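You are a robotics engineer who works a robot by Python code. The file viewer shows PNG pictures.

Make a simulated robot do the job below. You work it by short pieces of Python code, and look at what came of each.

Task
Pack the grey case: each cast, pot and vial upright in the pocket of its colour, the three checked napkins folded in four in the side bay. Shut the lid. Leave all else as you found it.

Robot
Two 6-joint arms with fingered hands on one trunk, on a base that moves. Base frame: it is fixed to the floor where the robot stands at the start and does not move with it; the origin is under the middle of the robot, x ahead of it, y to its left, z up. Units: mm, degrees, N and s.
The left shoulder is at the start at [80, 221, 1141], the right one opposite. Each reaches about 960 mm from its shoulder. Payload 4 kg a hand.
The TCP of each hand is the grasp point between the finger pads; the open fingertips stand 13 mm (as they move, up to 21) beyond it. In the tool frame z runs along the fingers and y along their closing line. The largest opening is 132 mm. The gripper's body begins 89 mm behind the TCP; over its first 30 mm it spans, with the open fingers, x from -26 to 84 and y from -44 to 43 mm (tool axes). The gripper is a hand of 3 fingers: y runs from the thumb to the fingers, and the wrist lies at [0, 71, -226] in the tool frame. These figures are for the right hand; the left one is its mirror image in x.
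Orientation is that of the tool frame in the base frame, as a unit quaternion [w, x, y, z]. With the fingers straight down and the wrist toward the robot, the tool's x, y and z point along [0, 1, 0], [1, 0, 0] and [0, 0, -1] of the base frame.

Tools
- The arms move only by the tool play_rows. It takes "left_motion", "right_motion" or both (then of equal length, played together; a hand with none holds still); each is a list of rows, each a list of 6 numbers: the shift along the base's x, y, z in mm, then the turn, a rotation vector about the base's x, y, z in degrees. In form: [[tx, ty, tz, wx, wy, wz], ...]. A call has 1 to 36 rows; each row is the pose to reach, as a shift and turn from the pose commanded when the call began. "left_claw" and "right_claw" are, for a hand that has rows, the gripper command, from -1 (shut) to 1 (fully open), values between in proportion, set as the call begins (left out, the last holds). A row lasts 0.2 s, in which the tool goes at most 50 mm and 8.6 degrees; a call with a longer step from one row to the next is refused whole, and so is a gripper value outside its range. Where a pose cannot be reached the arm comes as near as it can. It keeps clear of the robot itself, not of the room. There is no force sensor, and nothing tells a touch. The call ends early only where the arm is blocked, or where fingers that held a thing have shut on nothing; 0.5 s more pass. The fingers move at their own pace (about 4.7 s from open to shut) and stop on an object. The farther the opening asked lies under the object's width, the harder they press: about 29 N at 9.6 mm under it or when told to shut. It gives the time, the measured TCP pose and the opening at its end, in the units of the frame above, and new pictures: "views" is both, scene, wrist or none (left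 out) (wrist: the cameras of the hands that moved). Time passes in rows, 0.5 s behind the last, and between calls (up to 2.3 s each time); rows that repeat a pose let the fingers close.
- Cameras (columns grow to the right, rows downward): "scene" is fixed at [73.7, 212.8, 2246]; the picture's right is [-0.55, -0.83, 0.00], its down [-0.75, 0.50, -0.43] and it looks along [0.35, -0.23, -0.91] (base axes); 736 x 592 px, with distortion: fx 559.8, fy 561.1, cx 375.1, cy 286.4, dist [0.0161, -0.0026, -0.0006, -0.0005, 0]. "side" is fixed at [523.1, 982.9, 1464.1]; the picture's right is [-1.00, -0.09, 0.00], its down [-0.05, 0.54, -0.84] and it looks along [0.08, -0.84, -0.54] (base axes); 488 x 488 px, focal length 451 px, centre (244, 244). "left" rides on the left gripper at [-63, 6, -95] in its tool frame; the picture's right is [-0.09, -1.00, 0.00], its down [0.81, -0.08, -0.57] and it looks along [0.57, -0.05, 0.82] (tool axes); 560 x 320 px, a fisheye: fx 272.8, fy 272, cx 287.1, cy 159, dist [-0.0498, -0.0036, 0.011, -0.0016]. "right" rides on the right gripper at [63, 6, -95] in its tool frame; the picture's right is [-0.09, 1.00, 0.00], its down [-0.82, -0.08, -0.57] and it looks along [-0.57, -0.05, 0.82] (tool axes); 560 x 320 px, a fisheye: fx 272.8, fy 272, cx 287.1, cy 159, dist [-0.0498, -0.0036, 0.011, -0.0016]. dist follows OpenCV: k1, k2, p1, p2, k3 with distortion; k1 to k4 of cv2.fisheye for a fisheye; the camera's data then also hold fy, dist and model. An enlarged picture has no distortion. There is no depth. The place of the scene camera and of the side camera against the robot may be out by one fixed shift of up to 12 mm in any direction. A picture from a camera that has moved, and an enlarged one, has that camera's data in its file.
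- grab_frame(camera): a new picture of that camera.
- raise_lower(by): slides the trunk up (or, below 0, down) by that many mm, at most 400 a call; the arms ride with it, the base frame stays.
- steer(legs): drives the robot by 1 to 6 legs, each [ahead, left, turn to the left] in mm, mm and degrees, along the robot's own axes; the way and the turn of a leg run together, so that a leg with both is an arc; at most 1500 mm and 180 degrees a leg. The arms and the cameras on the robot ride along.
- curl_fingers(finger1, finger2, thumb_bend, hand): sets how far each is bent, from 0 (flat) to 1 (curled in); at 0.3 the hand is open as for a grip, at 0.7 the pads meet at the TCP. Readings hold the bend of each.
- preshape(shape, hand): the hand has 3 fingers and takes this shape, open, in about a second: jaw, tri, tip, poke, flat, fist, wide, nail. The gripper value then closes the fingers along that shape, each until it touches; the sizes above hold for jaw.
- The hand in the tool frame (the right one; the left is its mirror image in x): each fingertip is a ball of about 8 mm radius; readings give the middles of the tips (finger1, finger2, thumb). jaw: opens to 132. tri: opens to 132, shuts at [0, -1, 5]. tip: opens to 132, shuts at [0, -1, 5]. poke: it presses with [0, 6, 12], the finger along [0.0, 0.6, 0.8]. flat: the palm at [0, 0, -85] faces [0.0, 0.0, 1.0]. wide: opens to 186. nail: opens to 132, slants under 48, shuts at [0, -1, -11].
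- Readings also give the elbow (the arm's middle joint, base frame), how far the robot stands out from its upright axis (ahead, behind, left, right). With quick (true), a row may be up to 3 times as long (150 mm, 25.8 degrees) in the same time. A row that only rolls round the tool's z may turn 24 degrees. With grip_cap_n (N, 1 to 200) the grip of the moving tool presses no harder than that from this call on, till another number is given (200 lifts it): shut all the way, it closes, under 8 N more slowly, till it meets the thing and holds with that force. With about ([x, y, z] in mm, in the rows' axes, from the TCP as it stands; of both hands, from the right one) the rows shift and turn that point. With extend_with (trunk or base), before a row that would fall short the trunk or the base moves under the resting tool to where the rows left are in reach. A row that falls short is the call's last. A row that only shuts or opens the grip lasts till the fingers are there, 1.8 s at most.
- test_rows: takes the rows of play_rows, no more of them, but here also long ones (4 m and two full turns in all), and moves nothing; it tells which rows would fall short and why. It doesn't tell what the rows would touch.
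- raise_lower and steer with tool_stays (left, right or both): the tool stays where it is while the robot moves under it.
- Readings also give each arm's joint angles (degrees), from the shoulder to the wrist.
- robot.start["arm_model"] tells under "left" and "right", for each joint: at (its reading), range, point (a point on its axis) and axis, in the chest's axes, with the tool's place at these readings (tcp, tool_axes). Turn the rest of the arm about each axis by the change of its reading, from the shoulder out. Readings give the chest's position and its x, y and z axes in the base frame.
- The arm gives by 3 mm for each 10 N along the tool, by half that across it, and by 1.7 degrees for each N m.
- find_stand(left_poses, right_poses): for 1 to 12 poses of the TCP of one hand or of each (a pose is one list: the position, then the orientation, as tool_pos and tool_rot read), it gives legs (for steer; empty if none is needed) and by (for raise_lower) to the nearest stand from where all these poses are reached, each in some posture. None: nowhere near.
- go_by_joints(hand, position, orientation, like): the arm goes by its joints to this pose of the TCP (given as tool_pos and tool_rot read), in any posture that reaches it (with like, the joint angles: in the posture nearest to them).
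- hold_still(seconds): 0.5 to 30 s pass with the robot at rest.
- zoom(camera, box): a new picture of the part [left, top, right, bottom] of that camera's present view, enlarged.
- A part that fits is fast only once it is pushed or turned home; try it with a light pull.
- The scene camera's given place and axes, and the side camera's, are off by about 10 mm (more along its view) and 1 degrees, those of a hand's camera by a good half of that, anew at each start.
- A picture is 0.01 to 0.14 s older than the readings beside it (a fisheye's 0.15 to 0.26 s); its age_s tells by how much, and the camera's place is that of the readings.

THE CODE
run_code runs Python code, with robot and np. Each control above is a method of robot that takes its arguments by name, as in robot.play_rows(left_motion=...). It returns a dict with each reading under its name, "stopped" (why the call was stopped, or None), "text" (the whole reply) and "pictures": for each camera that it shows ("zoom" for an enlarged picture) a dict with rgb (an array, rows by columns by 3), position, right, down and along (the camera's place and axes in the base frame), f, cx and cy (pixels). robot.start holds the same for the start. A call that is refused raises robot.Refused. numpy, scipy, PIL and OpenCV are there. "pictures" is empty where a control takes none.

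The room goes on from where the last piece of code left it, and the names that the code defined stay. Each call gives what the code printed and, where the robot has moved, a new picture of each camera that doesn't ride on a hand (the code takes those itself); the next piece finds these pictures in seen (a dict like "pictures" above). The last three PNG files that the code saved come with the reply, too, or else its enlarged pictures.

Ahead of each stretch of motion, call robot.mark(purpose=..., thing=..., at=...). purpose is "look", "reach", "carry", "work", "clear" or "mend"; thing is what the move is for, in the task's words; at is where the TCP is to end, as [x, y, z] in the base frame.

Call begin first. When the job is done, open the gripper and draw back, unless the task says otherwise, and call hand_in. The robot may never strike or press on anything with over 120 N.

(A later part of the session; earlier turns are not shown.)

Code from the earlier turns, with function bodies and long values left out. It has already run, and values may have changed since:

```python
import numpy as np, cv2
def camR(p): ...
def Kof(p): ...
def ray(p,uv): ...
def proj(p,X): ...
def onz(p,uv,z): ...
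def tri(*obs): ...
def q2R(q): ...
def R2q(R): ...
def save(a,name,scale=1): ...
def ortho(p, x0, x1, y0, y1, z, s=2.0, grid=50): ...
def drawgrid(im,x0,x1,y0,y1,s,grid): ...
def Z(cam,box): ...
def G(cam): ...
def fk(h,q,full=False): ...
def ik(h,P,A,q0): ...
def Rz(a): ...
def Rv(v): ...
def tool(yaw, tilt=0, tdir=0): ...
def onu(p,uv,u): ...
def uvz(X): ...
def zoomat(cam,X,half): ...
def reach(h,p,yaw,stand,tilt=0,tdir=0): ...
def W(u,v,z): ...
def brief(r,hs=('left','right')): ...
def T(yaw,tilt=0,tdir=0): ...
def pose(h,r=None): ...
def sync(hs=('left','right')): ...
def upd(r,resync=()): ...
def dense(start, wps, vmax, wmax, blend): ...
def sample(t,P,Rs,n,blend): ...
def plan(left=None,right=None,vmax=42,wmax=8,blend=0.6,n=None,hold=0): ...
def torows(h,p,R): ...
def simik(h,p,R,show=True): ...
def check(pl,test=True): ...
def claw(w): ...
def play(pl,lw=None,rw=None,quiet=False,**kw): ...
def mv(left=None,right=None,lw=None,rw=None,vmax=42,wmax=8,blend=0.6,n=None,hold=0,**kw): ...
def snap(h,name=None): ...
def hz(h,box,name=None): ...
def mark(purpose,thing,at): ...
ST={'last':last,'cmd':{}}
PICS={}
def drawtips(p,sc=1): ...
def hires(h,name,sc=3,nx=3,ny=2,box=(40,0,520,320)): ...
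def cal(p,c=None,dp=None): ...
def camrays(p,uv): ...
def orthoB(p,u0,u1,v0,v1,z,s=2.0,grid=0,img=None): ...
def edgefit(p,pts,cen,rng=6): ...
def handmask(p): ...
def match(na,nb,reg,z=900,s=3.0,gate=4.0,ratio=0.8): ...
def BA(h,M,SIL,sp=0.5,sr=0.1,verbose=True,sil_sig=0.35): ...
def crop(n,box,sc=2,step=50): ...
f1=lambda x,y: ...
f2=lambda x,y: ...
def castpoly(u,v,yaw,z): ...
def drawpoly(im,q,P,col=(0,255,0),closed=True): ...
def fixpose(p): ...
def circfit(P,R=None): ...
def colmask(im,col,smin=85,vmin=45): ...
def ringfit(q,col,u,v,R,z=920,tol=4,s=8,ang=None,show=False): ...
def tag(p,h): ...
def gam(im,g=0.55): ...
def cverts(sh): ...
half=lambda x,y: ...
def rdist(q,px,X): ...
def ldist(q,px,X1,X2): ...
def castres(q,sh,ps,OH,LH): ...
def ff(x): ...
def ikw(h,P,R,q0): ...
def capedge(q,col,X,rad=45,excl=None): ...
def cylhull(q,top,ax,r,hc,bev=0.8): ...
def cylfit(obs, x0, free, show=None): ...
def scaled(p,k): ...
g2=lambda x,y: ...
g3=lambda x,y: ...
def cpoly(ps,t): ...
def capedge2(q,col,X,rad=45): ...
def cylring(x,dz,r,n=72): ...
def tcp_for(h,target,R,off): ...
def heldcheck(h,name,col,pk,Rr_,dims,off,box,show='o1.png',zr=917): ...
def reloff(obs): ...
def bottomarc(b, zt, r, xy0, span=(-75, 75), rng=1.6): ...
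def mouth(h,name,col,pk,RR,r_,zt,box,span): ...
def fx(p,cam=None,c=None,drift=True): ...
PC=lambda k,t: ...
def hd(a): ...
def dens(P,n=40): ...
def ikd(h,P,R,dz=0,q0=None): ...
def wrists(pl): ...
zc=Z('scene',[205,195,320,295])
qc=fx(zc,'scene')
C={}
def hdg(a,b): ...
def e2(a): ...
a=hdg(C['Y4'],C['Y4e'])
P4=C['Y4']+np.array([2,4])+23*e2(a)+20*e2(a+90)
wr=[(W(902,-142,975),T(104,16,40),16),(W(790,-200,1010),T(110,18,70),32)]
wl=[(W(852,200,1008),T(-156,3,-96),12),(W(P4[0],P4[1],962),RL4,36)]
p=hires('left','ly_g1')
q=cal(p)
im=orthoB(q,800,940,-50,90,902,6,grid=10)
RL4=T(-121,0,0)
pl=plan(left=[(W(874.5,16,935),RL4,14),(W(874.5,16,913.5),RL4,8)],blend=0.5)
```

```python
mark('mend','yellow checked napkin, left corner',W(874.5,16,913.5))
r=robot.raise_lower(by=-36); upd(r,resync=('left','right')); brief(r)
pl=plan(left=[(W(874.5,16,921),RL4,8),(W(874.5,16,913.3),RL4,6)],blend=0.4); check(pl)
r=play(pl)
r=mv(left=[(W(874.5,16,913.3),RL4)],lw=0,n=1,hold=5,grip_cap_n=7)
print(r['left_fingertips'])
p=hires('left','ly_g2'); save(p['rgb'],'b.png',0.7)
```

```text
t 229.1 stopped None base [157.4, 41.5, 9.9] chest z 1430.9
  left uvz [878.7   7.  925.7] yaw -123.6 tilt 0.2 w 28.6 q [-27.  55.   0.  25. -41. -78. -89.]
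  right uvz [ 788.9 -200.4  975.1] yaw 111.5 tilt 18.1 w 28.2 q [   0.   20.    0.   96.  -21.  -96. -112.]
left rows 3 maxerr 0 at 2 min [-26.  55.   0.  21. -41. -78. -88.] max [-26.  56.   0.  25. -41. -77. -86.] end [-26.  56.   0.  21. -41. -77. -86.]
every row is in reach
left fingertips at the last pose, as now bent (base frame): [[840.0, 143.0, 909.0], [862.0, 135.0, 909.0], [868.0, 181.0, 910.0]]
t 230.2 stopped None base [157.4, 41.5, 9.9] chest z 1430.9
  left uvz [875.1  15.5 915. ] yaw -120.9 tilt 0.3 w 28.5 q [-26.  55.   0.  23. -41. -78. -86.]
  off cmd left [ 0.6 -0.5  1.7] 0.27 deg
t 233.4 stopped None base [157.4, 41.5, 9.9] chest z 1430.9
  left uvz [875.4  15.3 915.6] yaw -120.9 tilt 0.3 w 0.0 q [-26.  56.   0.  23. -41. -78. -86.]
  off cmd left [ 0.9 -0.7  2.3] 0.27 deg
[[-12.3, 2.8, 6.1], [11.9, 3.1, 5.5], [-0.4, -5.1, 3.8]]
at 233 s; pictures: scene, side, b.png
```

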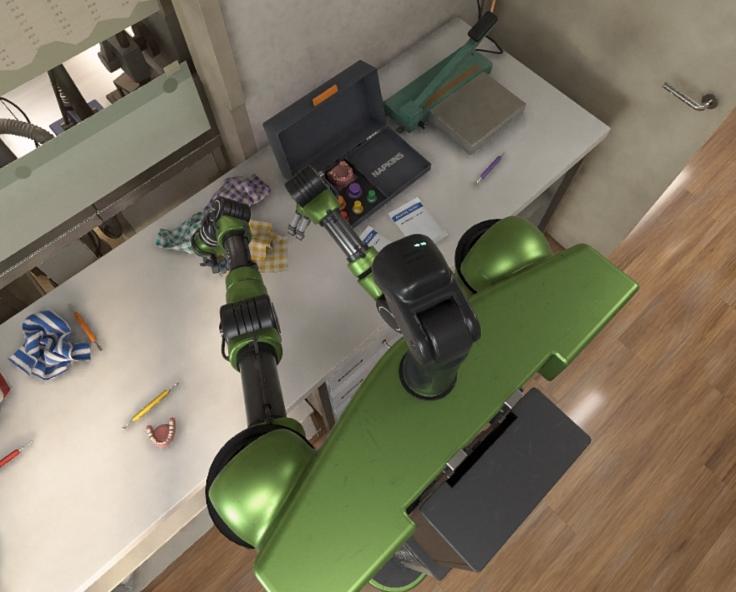

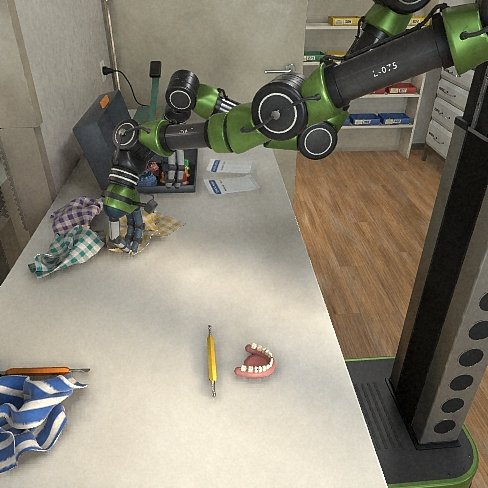

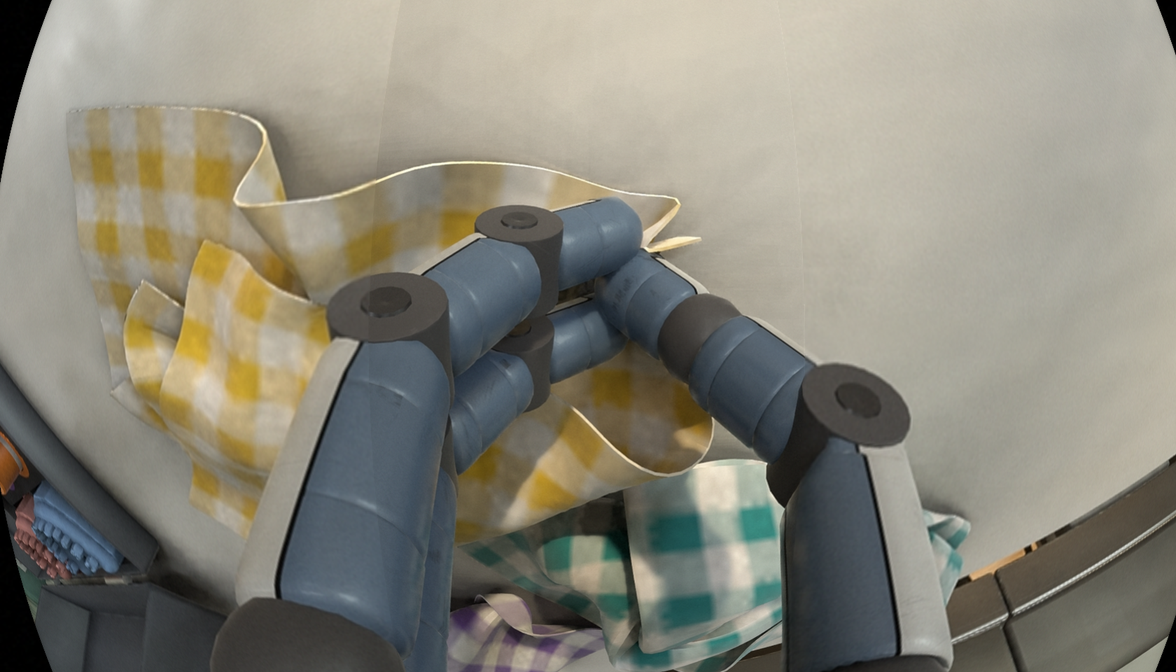

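```python
z6=hz('left',[255,80,355,180],'ly_g2z'); save(gam(z6['rgb'],0.7),'a.png',1.6)
z=Z('side',[100,220,150,270]); save(z['rgb'],'c.png',1.5)
```

```text
at 233 s; pictures: a.png, c.png
```

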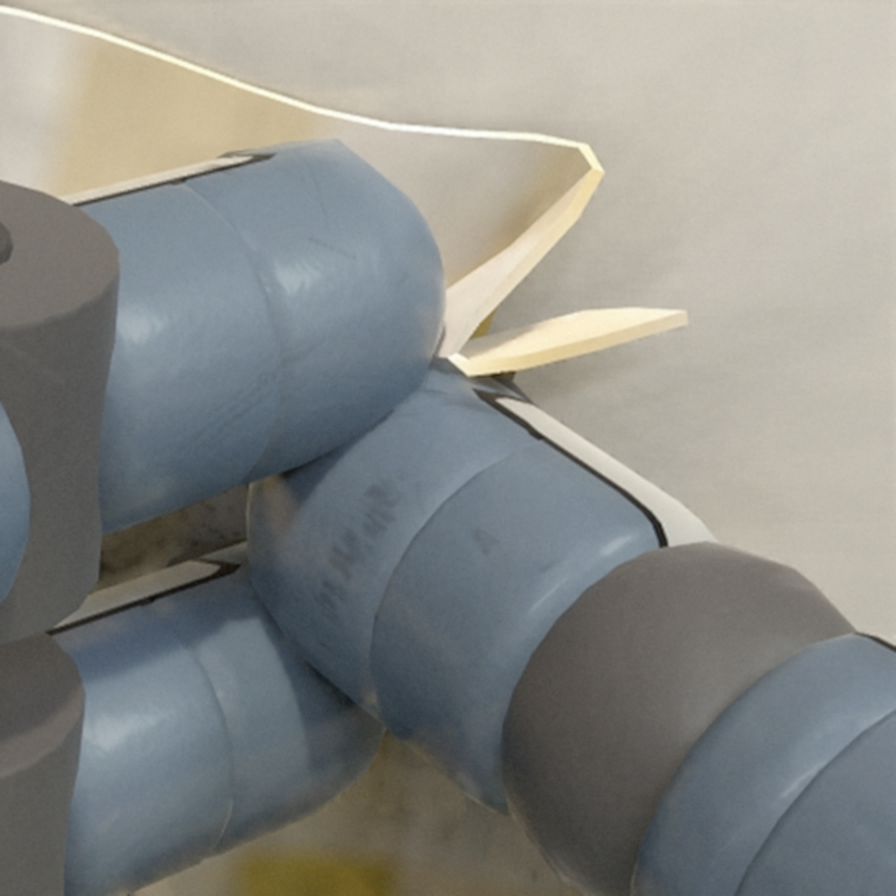

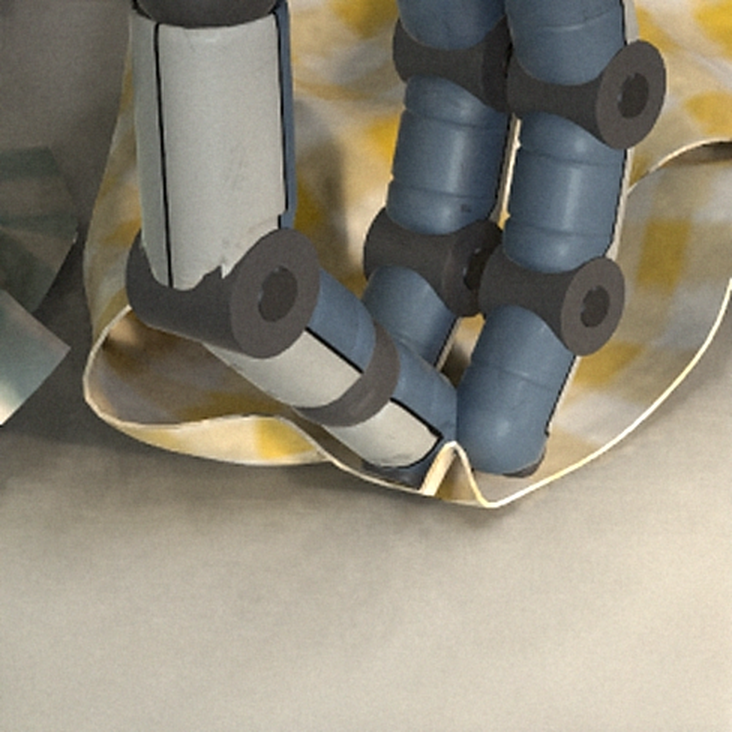

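```python
RL4=T(-121,2.5,-121)
Pn=np.array([875,15.5])+9*e2(-121)
r=mv(left=[(W(875,15.5,926),RL4,8),(W(*Pn,926),RL4,4)],lw=34,blend=0.3,hold=2)
p=hires('left','ly_g3'); save(p['rgb'],'b.png',0.7)
z=Z('side',[100,220,150,270]); save(z['rgb'],'c.png',1.5)
```

```text
t 235.6 stopped None base [157.4, 41.5, 9.9] chest z 1430.9
  left uvz [869.8   9.3 926.2] yaw -120.9 tilt 2.1 w 32.8 q [-26.  52.   0.  32. -38. -82. -91.]
  off cmd left [-0.6  1.5  0.2] 0.42 deg
at 236 s; pictures: scene, side, b.png, c.png
```

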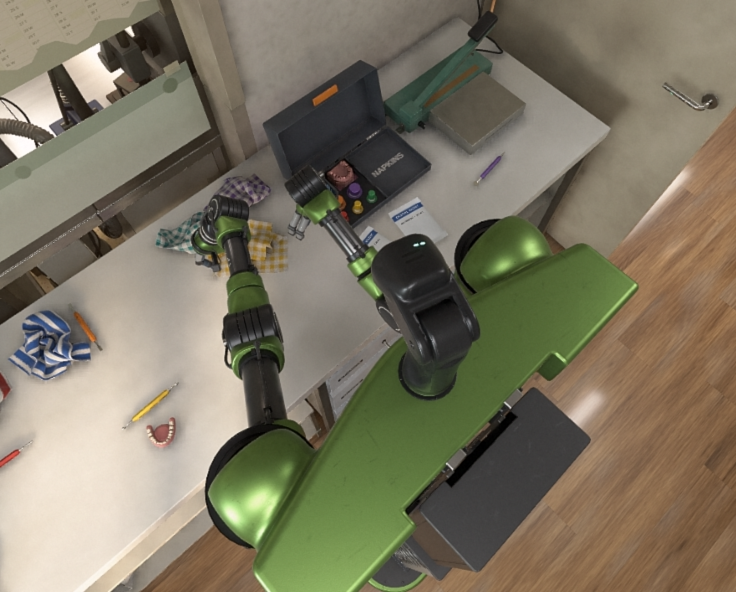

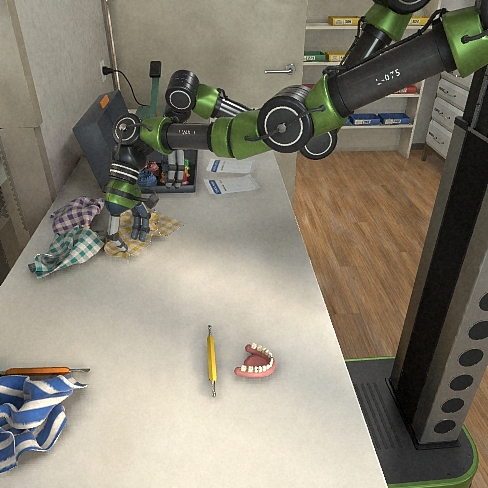

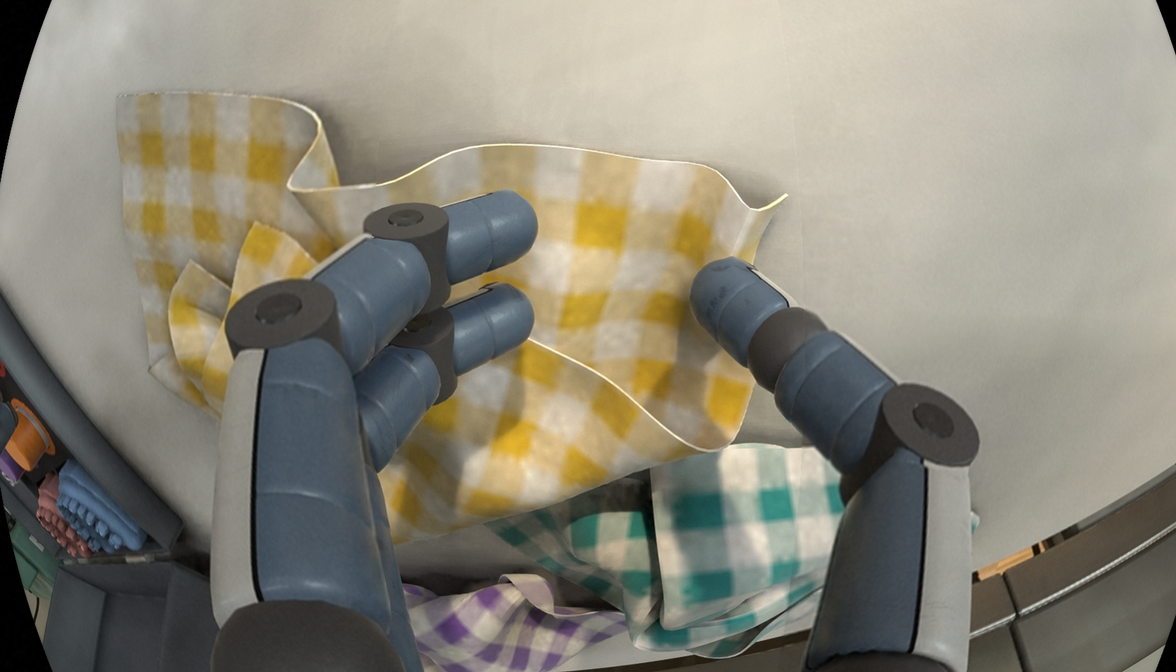

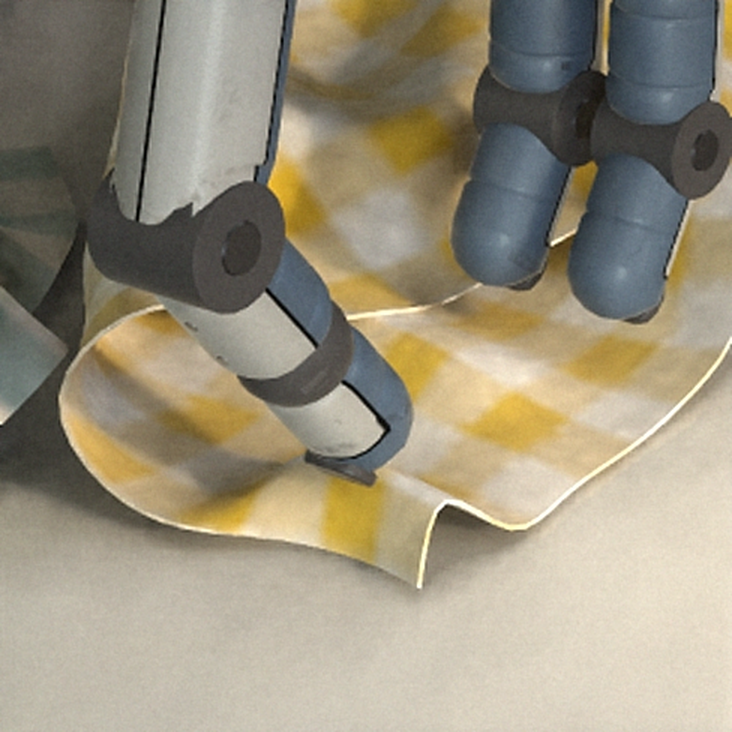

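```python
ql=cal(PICS['ly_g3']); qs=fx(z,'side')
def curve3d(qa,A,qb,B):
    out=[]
    for e in A:
        best=min(((max(tri((qa,e),(qb,s))[1]),tri((qa,e),(qb,s))[0]) for s in dens(B,15)),key=lambda a:a[0]); out.append(np.r_[uvz(best[1]),best[0]])
    return np.round(np.array(out),1)
print(curve3d(ql,np.array([(532,340),(565,355),(600,372),(660,420)])/0.7,qs,np.array([(575,232),(480,287),(440,305),(350,318),(160,310),(100,335)])/1.5))
P,R=pose('left'); print([np.round(uvz(P+R@np.array(t)),1).tolist() for t in ST['last']['left_fingertips']])
print('corner',uvz(tri((ql,np.array((787,195))/0.7),(qs,np.array((420,588))/1.5))[0]),'apex',uvz(tri((ql,np.array((752,210))/0.7),(qs,np.array((445,503))/1.5))[0]))
for pt in [(690,163),(600,152),(500,145)]: print(uvz(onz(ql,np.array(pt)/0.7,903)))
```

```text
[[882.1 -20.3 908.9   0.1]
 [887.7 -13.1 912.4   0. ]
 [892.2  -5.1 917.6   0.3]
 [906.2   5.1 925.6   0.3]]
[[847.0, -6.0, 922.1], [866.6, -18.8, 922.0], [883.6, 32.3, 920.7]]
corner [871.2  52.6 904. ] apex [867.6  42.8 912.8]
[855.9  33.6 903. ]
[845.4  15.8 903. ]
[834.1  -4.1 903. ]
at 236 s; pictures: none, as the robot has not moved
```

```python
RL4=T(-121,3,-121)
r=mv(left=[(W(870,14.5,920),RL4,6),(W(870,14.5,912.3),RL4,5)],blend=0.3)
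P,R=pose('left'); print([np.round(uvz(P+R@np.array(t)),1).tolist() for t in r['left_fingertips']])
r=mv(left=[(W(870,14.5,912.3),RL4)],lw=0,n=1,hold=6,grip_cap_n=7)
print(r['left_fingertips'])
z6=hz('left',[235,60,375,200],'ly_g4z'); save(gam(z6['rgb'],0.7),'a.png',1.4)
z=Z('side',[100,220,150,270]); save(z['rgb'],'c.png',1.3)
```

```text
t 237.0 stopped None base [157.4, 41.5, 9.9] chest z 1431.0
  left uvz [870.2  16.  916. ] yaw -120.9 tilt 2.5 w 33.8 q [-25.  52.   0.  30. -38. -80. -90.]
  off cmd left [0.2 1.5 3.7] 0.56 deg
[[847.3, 0.7, 912.1], [867.0, -12.1, 912.0], [883.1, 37.5, 911.4]]
t 240.3 stopped None base [157.4, 41.5, 9.9] chest z 1430.9
  left uvz [870.4  16.1 915.9] yaw -120.9 tilt 2.5 w 0.0 q [-25.  52.   0.  29. -38. -80. -90.]
  off cmd left [0.4 1.6 3.6] 0.55 deg
[[-12.0, 7.3, 6.2], [11.9, 4.5, 5.7], [0.0, -7.5, 4.0]]
at 240 s; pictures: scene, side, a.png, c.png
```

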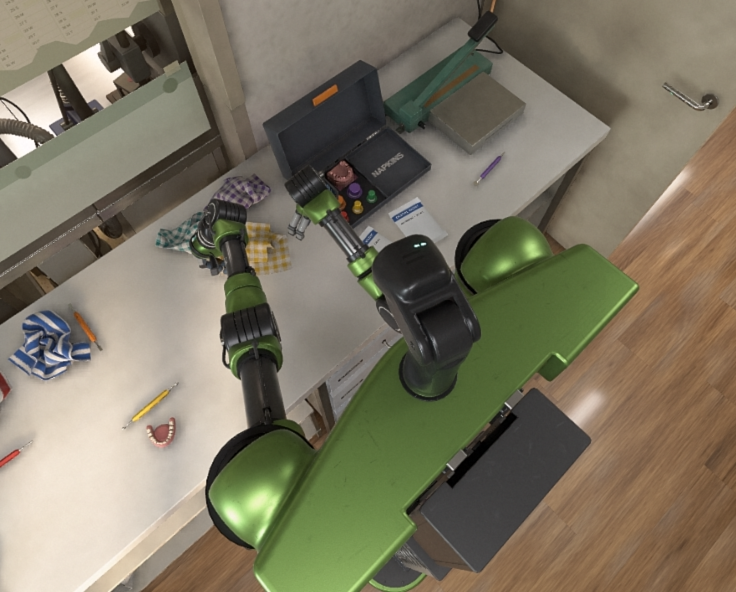

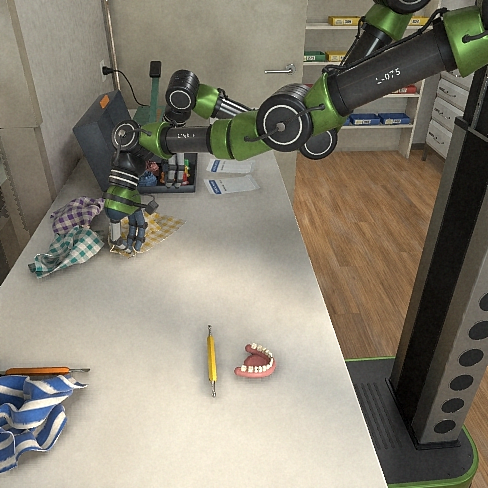

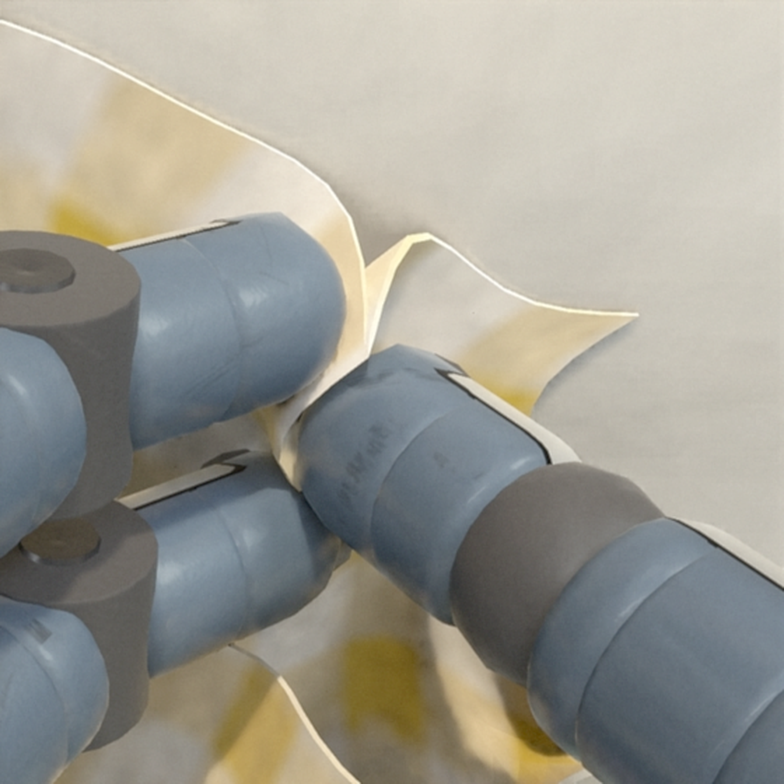

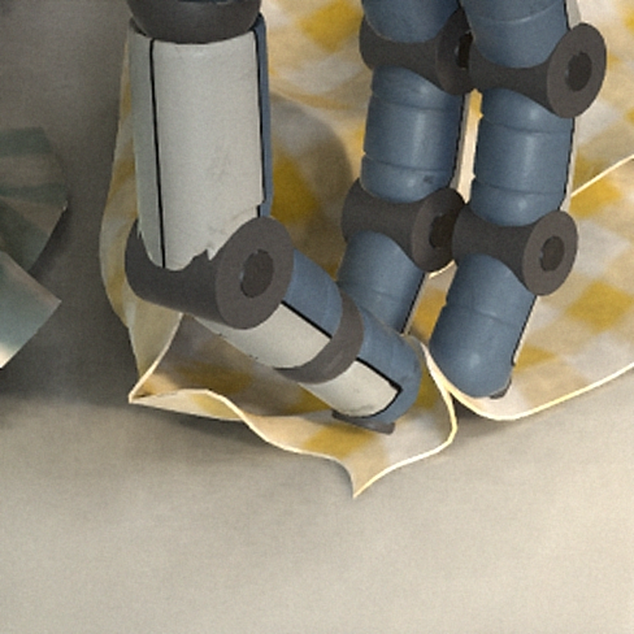

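```python
RLd=T(-120,28,-90)
wl=[(W(866,19,935),T(-121,6,-110),12),(W(820,75,945),T(-120,18,-95),24),(W(775,115,940),RLd,22)]
wr=[(W(785,-190,978),T(110,18,70),3),(W(770,-130,975),T(98,12,75),12)]
pl=plan(left=wl,right=wr,blend=0.7); check(pl); print(wrists(pl))
mark('mend','yellow checked napkin',wl[-1][0])
r=play(pl,lw=0,rw=36,grip_cap_n=16)
print(r['left_fingertips'])
p=hires('right','ry_g5'); save(p['rgb'],'b.png',0.7)
q=cal(p); im=orthoB(q,710,870,-130,50,902,5,grid=10); save(im,'a.png',1)
```

```text
left rows 9 maxerr 0 at 1 min [ -25.   20.    0.   34.  -36.  -92. -109.] max [ -9.  51.   0.  89. -10. -81. -92.] end [  -9.   20.    0.   89.  -10.  -91. -109.]
right rows 9 maxerr 0 at 7 min [ -10.   20.    0.   92.  -31. -109. -112.] max [  0.  23.   0.  96. -21. -96. -97.] end [ -10.   23.    0.   92.  -31. -109.  -97.]
every row is in reach
left fingertips at the last pose, as now bent (base frame): [[732.0, 236.0, 935.0], [755.0, 231.0, 940.0], [748.0, 246.0, 934.0]]
right fingertips at the last pose, as now bent (base frame): [[763.0, 15.0, 973.0], [786.0, 22.0, 975.0], [788.0, -24.0, 966.0]]
[205. 209. 220. 234. 244. 252. 259. 267. 276.]
t 243.4 stopped None base [157.4, 41.5, 9.9] chest z 1430.9
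  left uvz [773.6 117.2 940.4] yaw -123.0 tilt 27.9 w 0.0 q [  -9.   20.    0.   90.  -10.  -92. -109.]
  right uvz [ 770.6 -129.5  974.7] yaw 98.4 tilt 11.6 w 35.8 q [ -11.   23.    0.   92.  -32. -109.  -97.]
  off cmd left [-1.4  2.2  0.4] 0.16 deg
  off cmd right [ 0.6  0.5 -0.3] 0.37 deg
[[-11.6, 4.0, 4.5], [12.1, 3.6, 5.1], [0.3, -6.4, 3.5]]
at 244 s; pictures: scene, side, b.png, a.png
```

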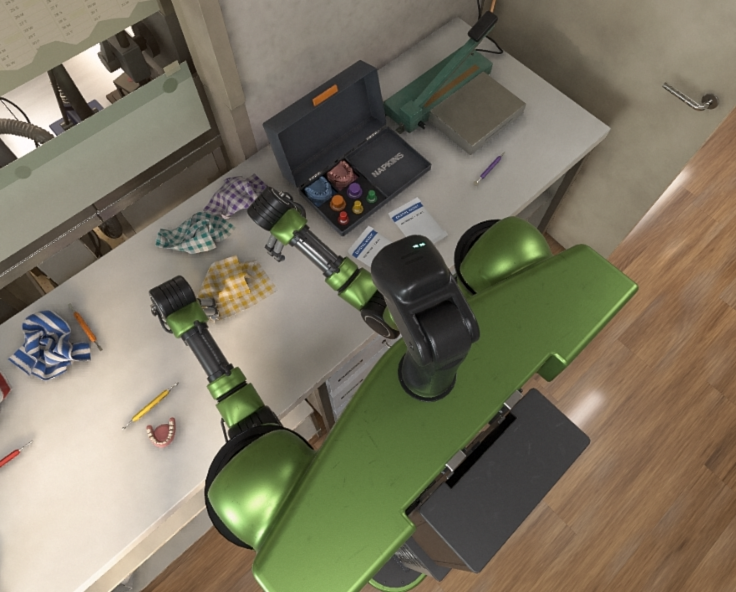

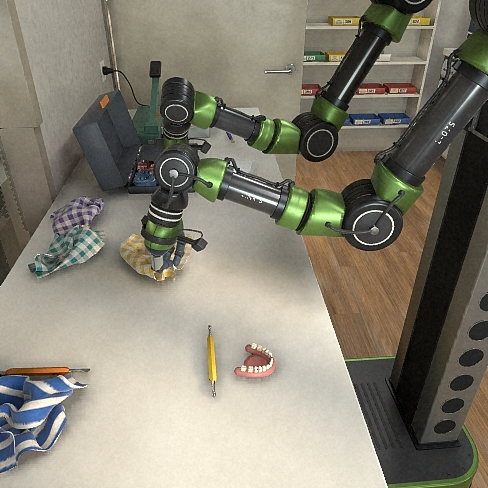

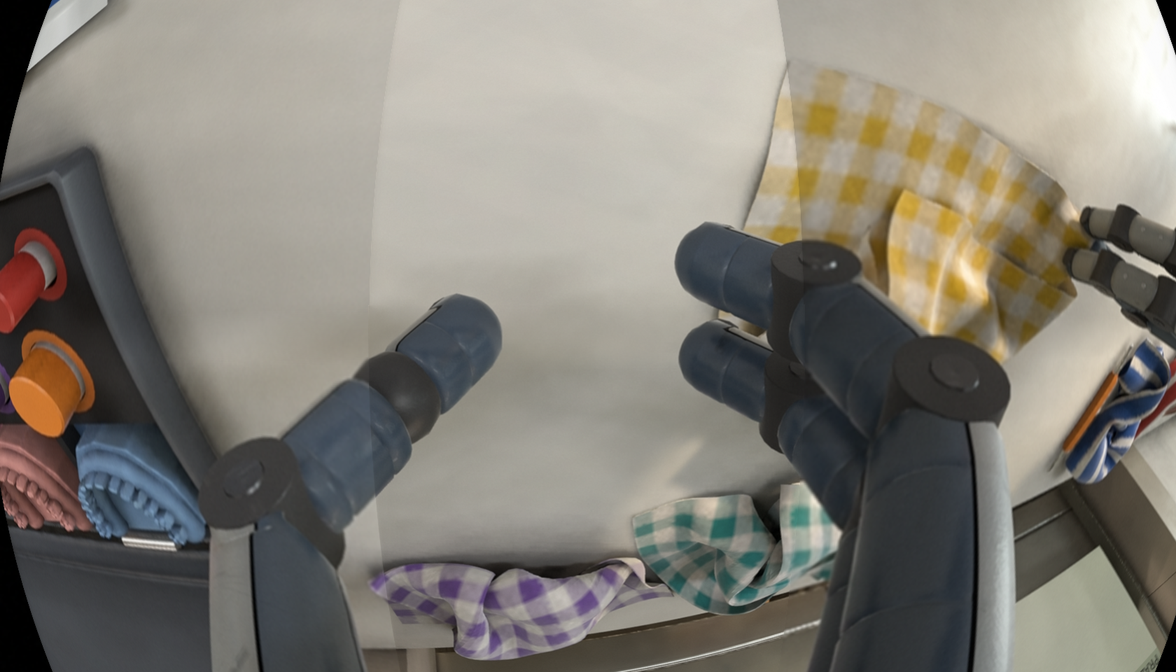

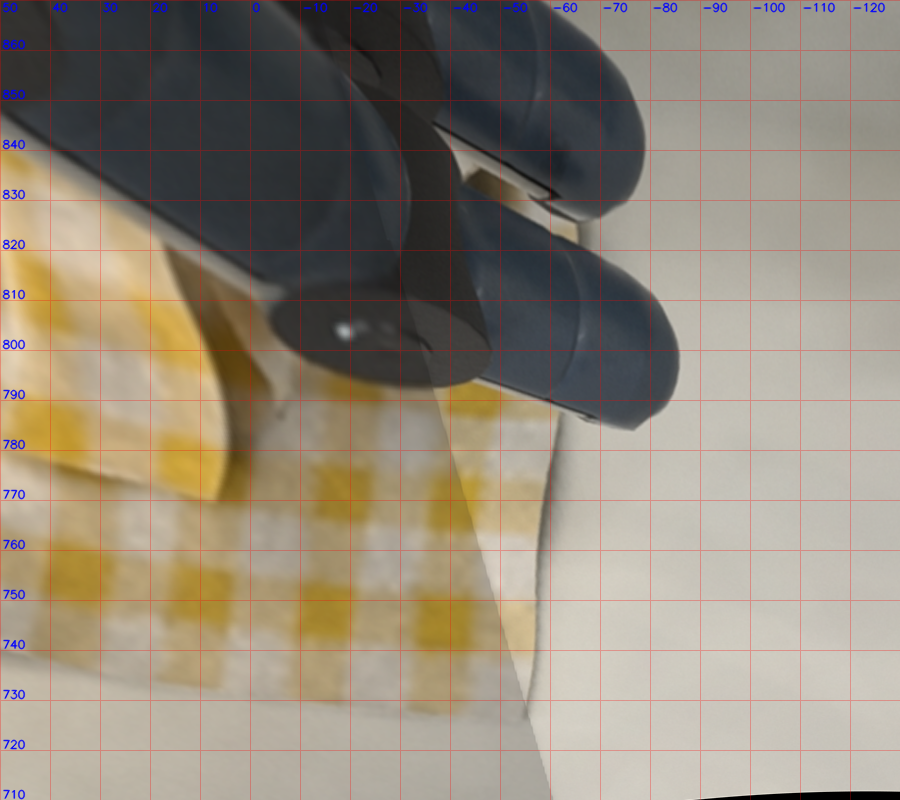

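```python
RR3=T(87,3.5,87); RLd=T(-128,36,-92)
P3=np.array([748,-28.])
wr=[(W(752,-45,945),T(92,7,84),26),(W(*P3,925),RR3,12),(W(*P3,912.3),RR3,6)]
wl=[(W(775,115,940),RLd)]
pl=plan(left=wl,right=wr,blend=0.5); check(pl); print(wrists(pl))
```

```text
left rows 8 maxerr 0 at 0 min [  -8.   19.    0.   89.   -9.  -91. -116.] max [  -5.   20.    0.   89.    1.  -86. -110.] end [  -5.   19.    0.   89.    1.  -86. -116.]
right rows 8 maxerr 5 at 5 min [ -24.   23.    0.   73.  -36. -115.  -93.] max [ -14.   28.    0.   90.  -33. -111.  -73.] end [ -24.   28.    0.   73.  -35. -115.  -73.]
right hand would fall short: row 6 (row 6: joint 5 at its end (1 is at the shoulder); short by 9.0 mm and 2.0 degrees; another posture of the arm reaches the last pose; with extend_with the robot looks for a place from which the rows are in reach)
left fingertips at the last pose, as now bent (base frame): [[733.0, 239.0, 934.0], [754.0, 231.0, 942.0], [748.0, 243.0, 935.0]]
right fingertips at the last pose, as now bent (base frame): [[728.0, 119.0, 908.0], [752.0, 121.0, 908.0], [746.0, 68.0, 906.0]]
[251. 226. 201. 183. 173. 167. 170. 175.]
at 244 s; pictures: scene, side
```

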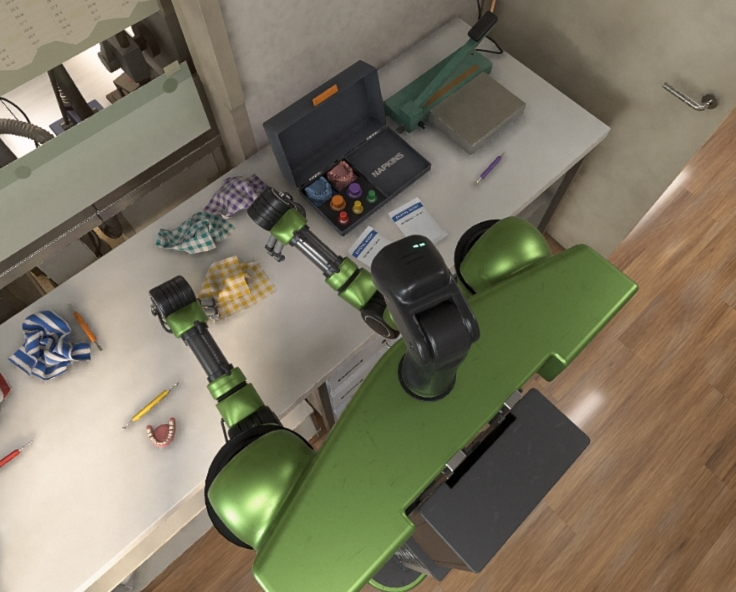

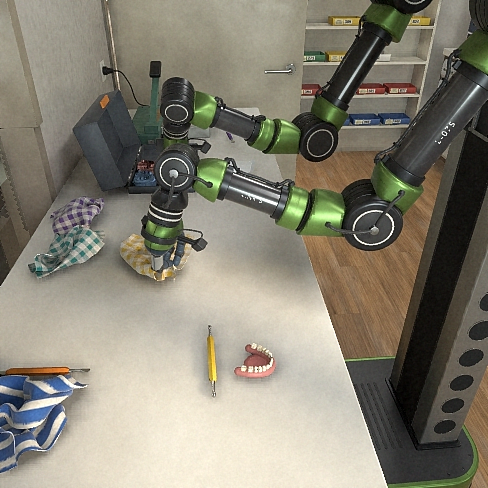

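```python
mark('mend','yellow checked napkin, right corner',W(*P3,912.3))
r=robot.raise_lower(by=50,tool_stays='both'); upd(r,resync=('left','right')); brief(r)
pl=plan(left=wl,right=wr,blend=0.5); o=simik('right',*pl['right']); print(np.round(o[:,5]))
if o[:,7].max()<1:
    r=play(pl)
    P,R=pose('right'); print([np.round(uvz(P+R@np.array(t)),1).tolist() for t in r['right_fingertips']])
    r=mv(right=[(W(*P3,912.3),RR3)],rw=0,n=1,hold=6,grip_cap_n=7)
    print(r['right_fingertips'],r['left_fingertips'])
    p=hires('right','ry_g6'); save(p['rgb'],'b.png',0.8)
    z6=hz('left',[235,60,375,200],'ly_g6z'); save(gam(z6['rgb'],0.7),'a.png',1.4)
```

```text
t 244.9 stopped None base [157.4, 41.5, 9.9] chest z 1480.8
  left uvz [774.3 117.  939.8] yaw -122.9 tilt 27.9 w 0.0 q [  -9.   19.    0.   83.  -10.  -84. -107.]
  right uvz [ 770.1 -129.6  974.3] yaw 98.4 tilt 11.6 w 35.8 q [ -10.   21.    0.   86.  -30. -103.  -93.]
right rows 8 maxerr 0 at 2 min [ -24.   22.    0.   64.  -34. -109.  -89.] max [ -14.   28.    0.   84.  -32. -104.  -68.] end [ -24.   28.    0.   64.  -34. -108.  -68.]
[-104. -106. -107. -109. -109. -109. -109. -108.]
t 247.6 stopped None base [157.4, 41.5, 9.9] chest z 1480.7
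  left uvz [774.8 115.3 941. ] yaw -134.1 tilt 36.0 w 0.0 q [  -5.   17.    0.   83.    1.  -78. -117.]
  right uvz [748.4 -27.5 915.7] yaw 86.8 tilt 3.4 w 35.7 q [ -24.   28.    0.   65.  -34. -108.  -68.]
  off cmd left [-0.2  0.3  1. ] 0.32 deg
  off cmd right [0.4 0.5 3.4] 0.18 deg
[[737.5, -0.9, 911.9], [761.6, -1.4, 912.2], [746.4, -54.6, 910.7]]
t 251.2 stopped None base [157.4, 41.5, 9.9] chest z 1480.7
  right uvz [748.6 -26.9 915.6] yaw 87.0 tilt 3.8 w 0.0 q [ -24.   28.    0.   65.  -34. -108.  -68.]
  off cmd right [0.6 1.1 3.3] 0.30 deg
[[11.9, 2.7, 5.5], [-12.0, 2.6, 4.7], [-0.4, -9.2, 4.8]] [[-11.6, 4.0, 4.5], [12.1, 3.6, 5.1], [0.3, -6.4, 3.5]]
at 251 s; pictures: scene, side, b.png, a.png
```

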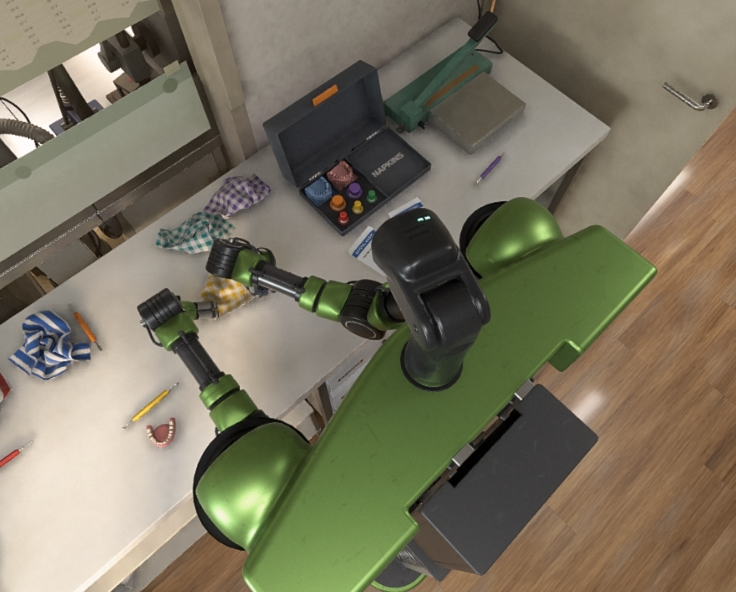

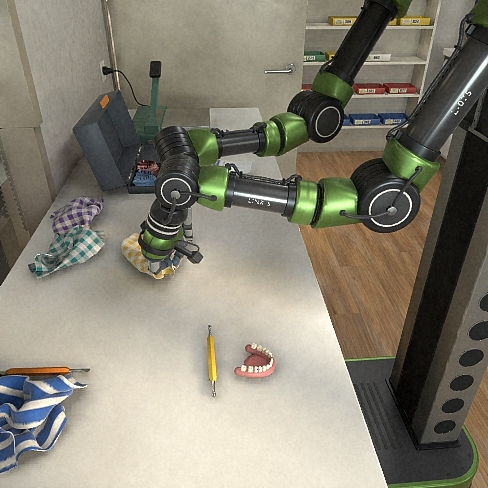

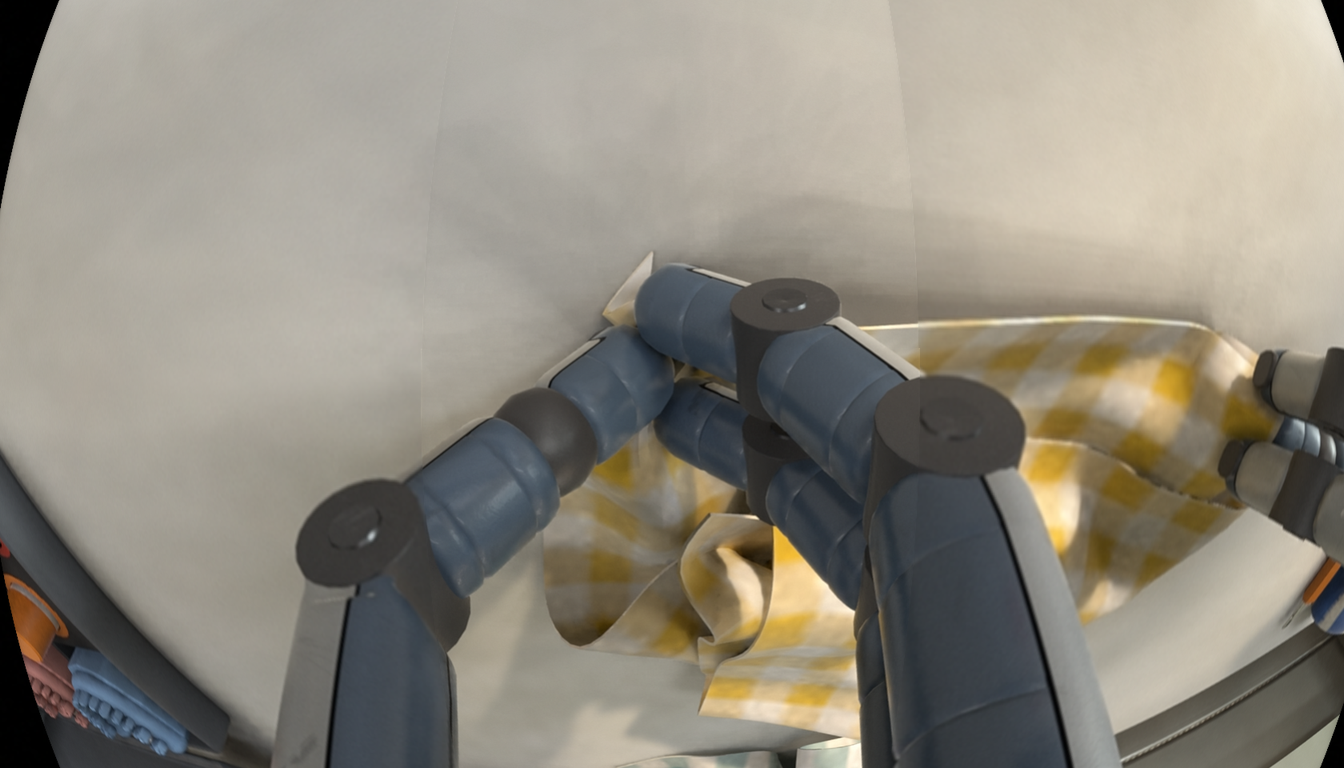

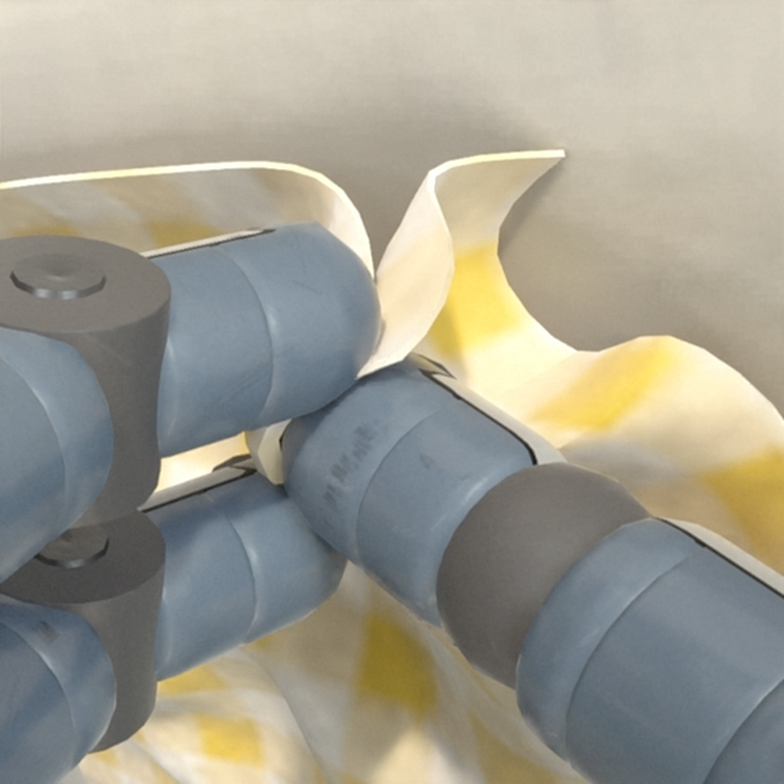

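```python
z6=hz('right',[220,85,320,185],'ry_g6z'); save(gam(z6['rgb'],0.6),'a.png',1.6)
z7=hz('left',[60,130,160,230],'ly_g6z2'); save(gam(z7['rgb'],0.7),'b.png',1.4)
```

```text
at 251 s; pictures: a.png, b.png
```

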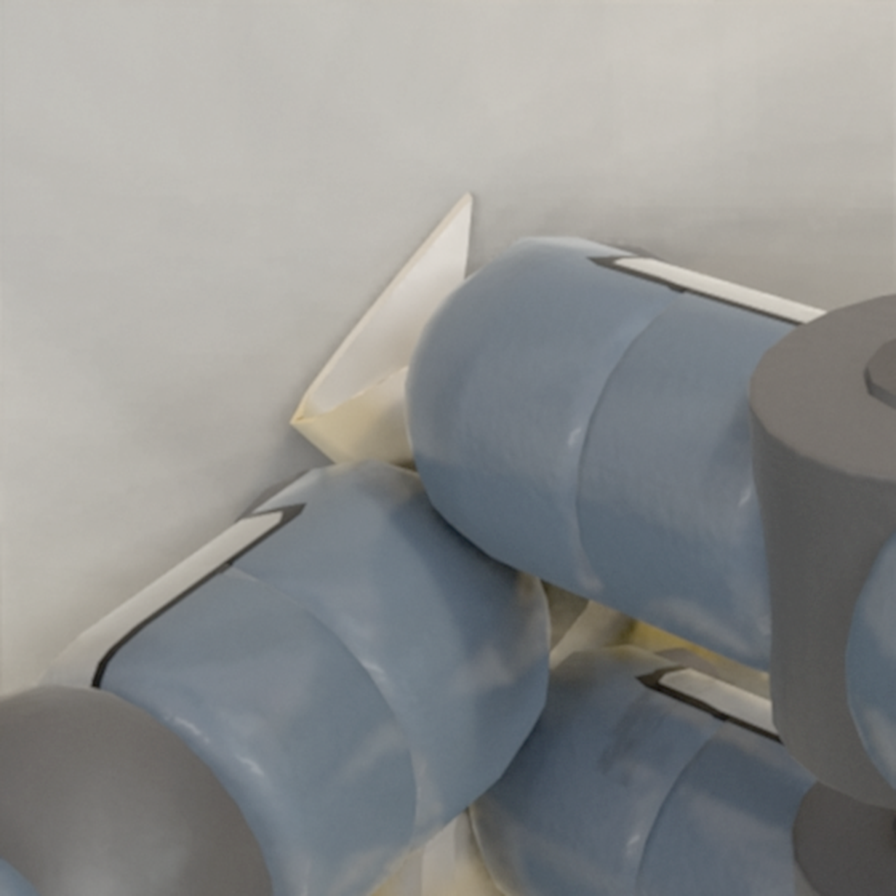

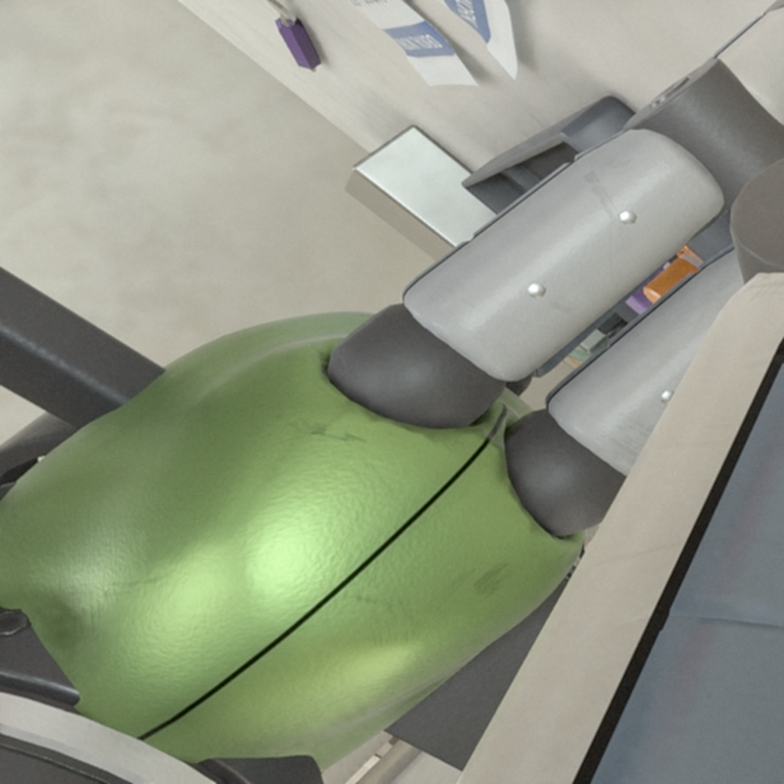

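```python
r=mv(left=[(W(770,108,948),RLd,8)],right=[(W(750,-27,938),T(92,8,88),8)],rw=0,lw=0,grip_cap_n=16,blend=0)
print(r['right_fingertips'],r['left_fingertips'])
z6=hz('right',[200,60,360,220],'ry_g7z'); save(gam(z6['rgb'],0.7),'a.png',1.5)
```

```text
t 252.6 stopped None base [157.4, 41.5, 9.9] chest z 1480.7
  left uvz [770.3 107.2 948.4] yaw -134.1 tilt 36.0 w 0.0 q [  -6.   17.    0.   85.    0.  -79. -116.]
  right uvz [750.5 -27.  938.3] yaw 92.0 tilt 8.3 w 0.0 q [ -23.   26.    0.   73.  -31. -108.  -76.]
  off cmd left [ 0.3 -0.8  0.4] 0.32 deg
  off cmd right [0.5 0.  0.3] 0.29 deg
[[12.7, 1.2, 5.1], [-12.3, 2.3, 4.8], [-0.2, -3.6, 3.3]] [[-11.6, 4.0, 4.5], [12.1, 3.6, 5.1], [0.3, -6.4, 3.5]]
at 253 s; pictures: scene, side, a.png
```

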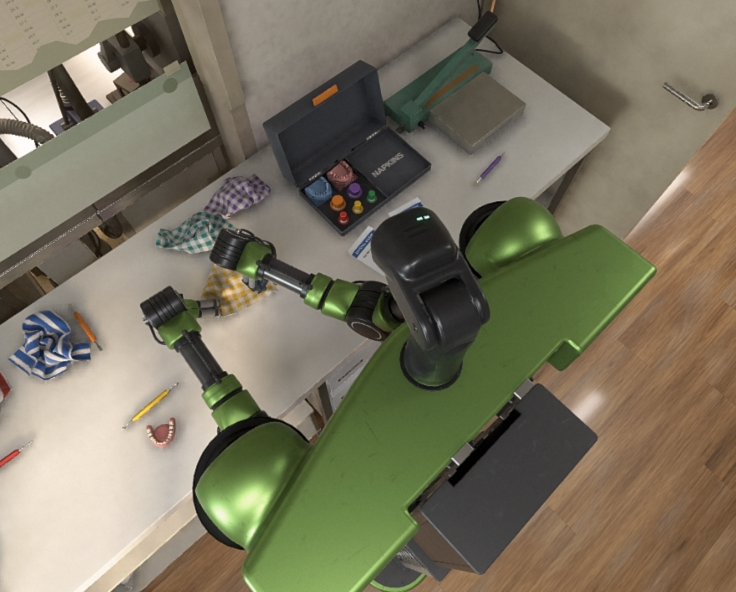

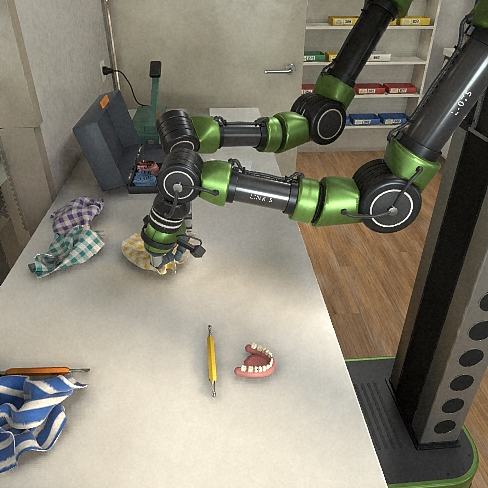

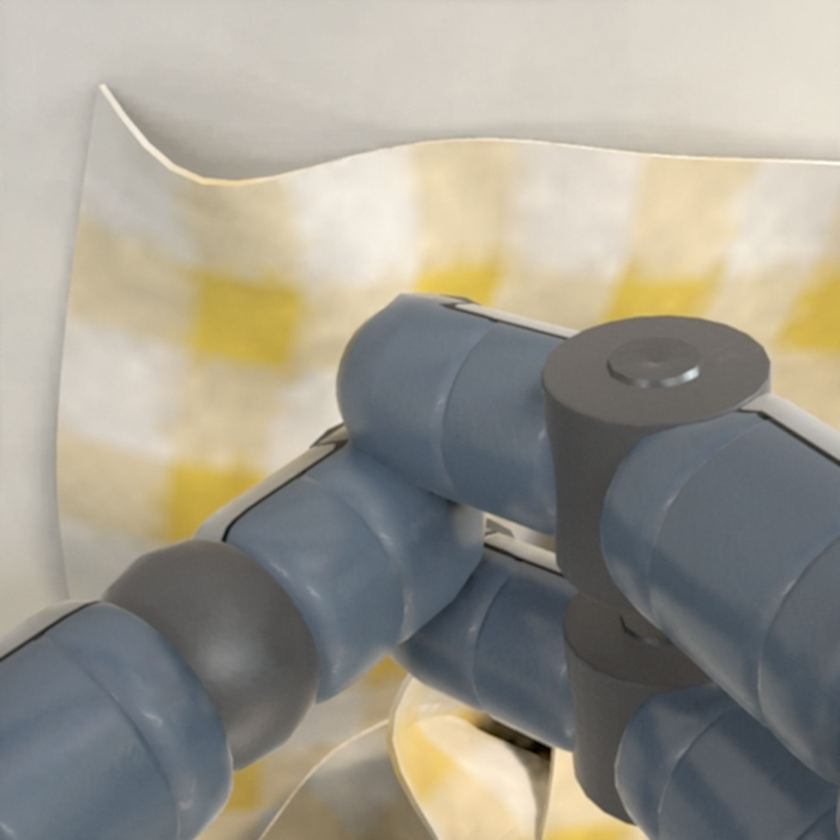

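```python
q=cal(PICS['ry_g7z'])
for pt,zz in [((100,85),903),((58,450),902),((480,140),903),((830,162),906),((215,182),910)]: print(uvz(onz(q,np.array(pt)/1.5,zz)))
```

```text
[719.7 -50.2 903. ]
[758.  -63.6 902. ]
[729.1 -15.  903. ]
[734.7  20.2 906. ]
[727.6 -40.9 910. ]
at 253 s; pictures: none, as the robot has not moved
```

```python
RR3=T(83,3,83); P3=np.array([747,-30.])
r=mv(right=[(W(*P3,932),RR3,3),(W(*P3,922),RR3,6),(W(*P3,912.5),RR3,6)],rw=41,blend=0.3)
print(r['right_gripper_width'])
pl=plan(left=[(W(768,84,936),RLd,8)],right=[(W(*P3,912.5),RR3)],hold=4,blend=0); print(wrists(pl))
r=play(pl,rw=0,grip_cap_n=7)
print(r['right_fingertips'],r['left_fingertips'])
z6=hz('right',[200,60,360,220],'ry_g8z'); save(gam(z6['rgb'],0.7),'a.png',1.5)
```

```text
t 254.6 stopped None base [157.4, 41.5, 9.9] chest z 1480.8
  right uvz [747.5 -29.5 915.8] yaw 83.0 tilt 2.9 w 40.3 q [ -24.   28.    0.   64.  -33. -110.  -65.]
  off cmd right [0.5 0.5 3.3] 0.43 deg
40.3
[164. 158. 152. 146. 146. 146. 146. 146.]
t 256.8 stopped None base [157.4, 41.5, 9.9] chest z 1480.7
  left uvz [767.7  83.9 937.1] yaw -134.1 tilt 36.0 w 0.0 q [  -8.   17.    0.   83.   -1.  -77. -113.]
  right uvz [747.7 -29.6 915.9] yaw 83.1 tilt 2.9 w 0.0 q [ -24.   28.    0.   64.  -33. -110.  -65.]
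  off cmd left [-0.3 -0.1  1.1] 0.32 deg
  off cmd right [0.7 0.4 3.4] 0.43 deg
[[11.8, 2.8, 6.4], [-12.0, 4.2, 7.0], [-0.3, -11.1, 4.6]] [[-11.6, 4.0, 4.5], [12.1, 3.6, 5.1], [0.3, -6.7, 4.4]]
at 257 s; pictures: scene, side, a.png
```

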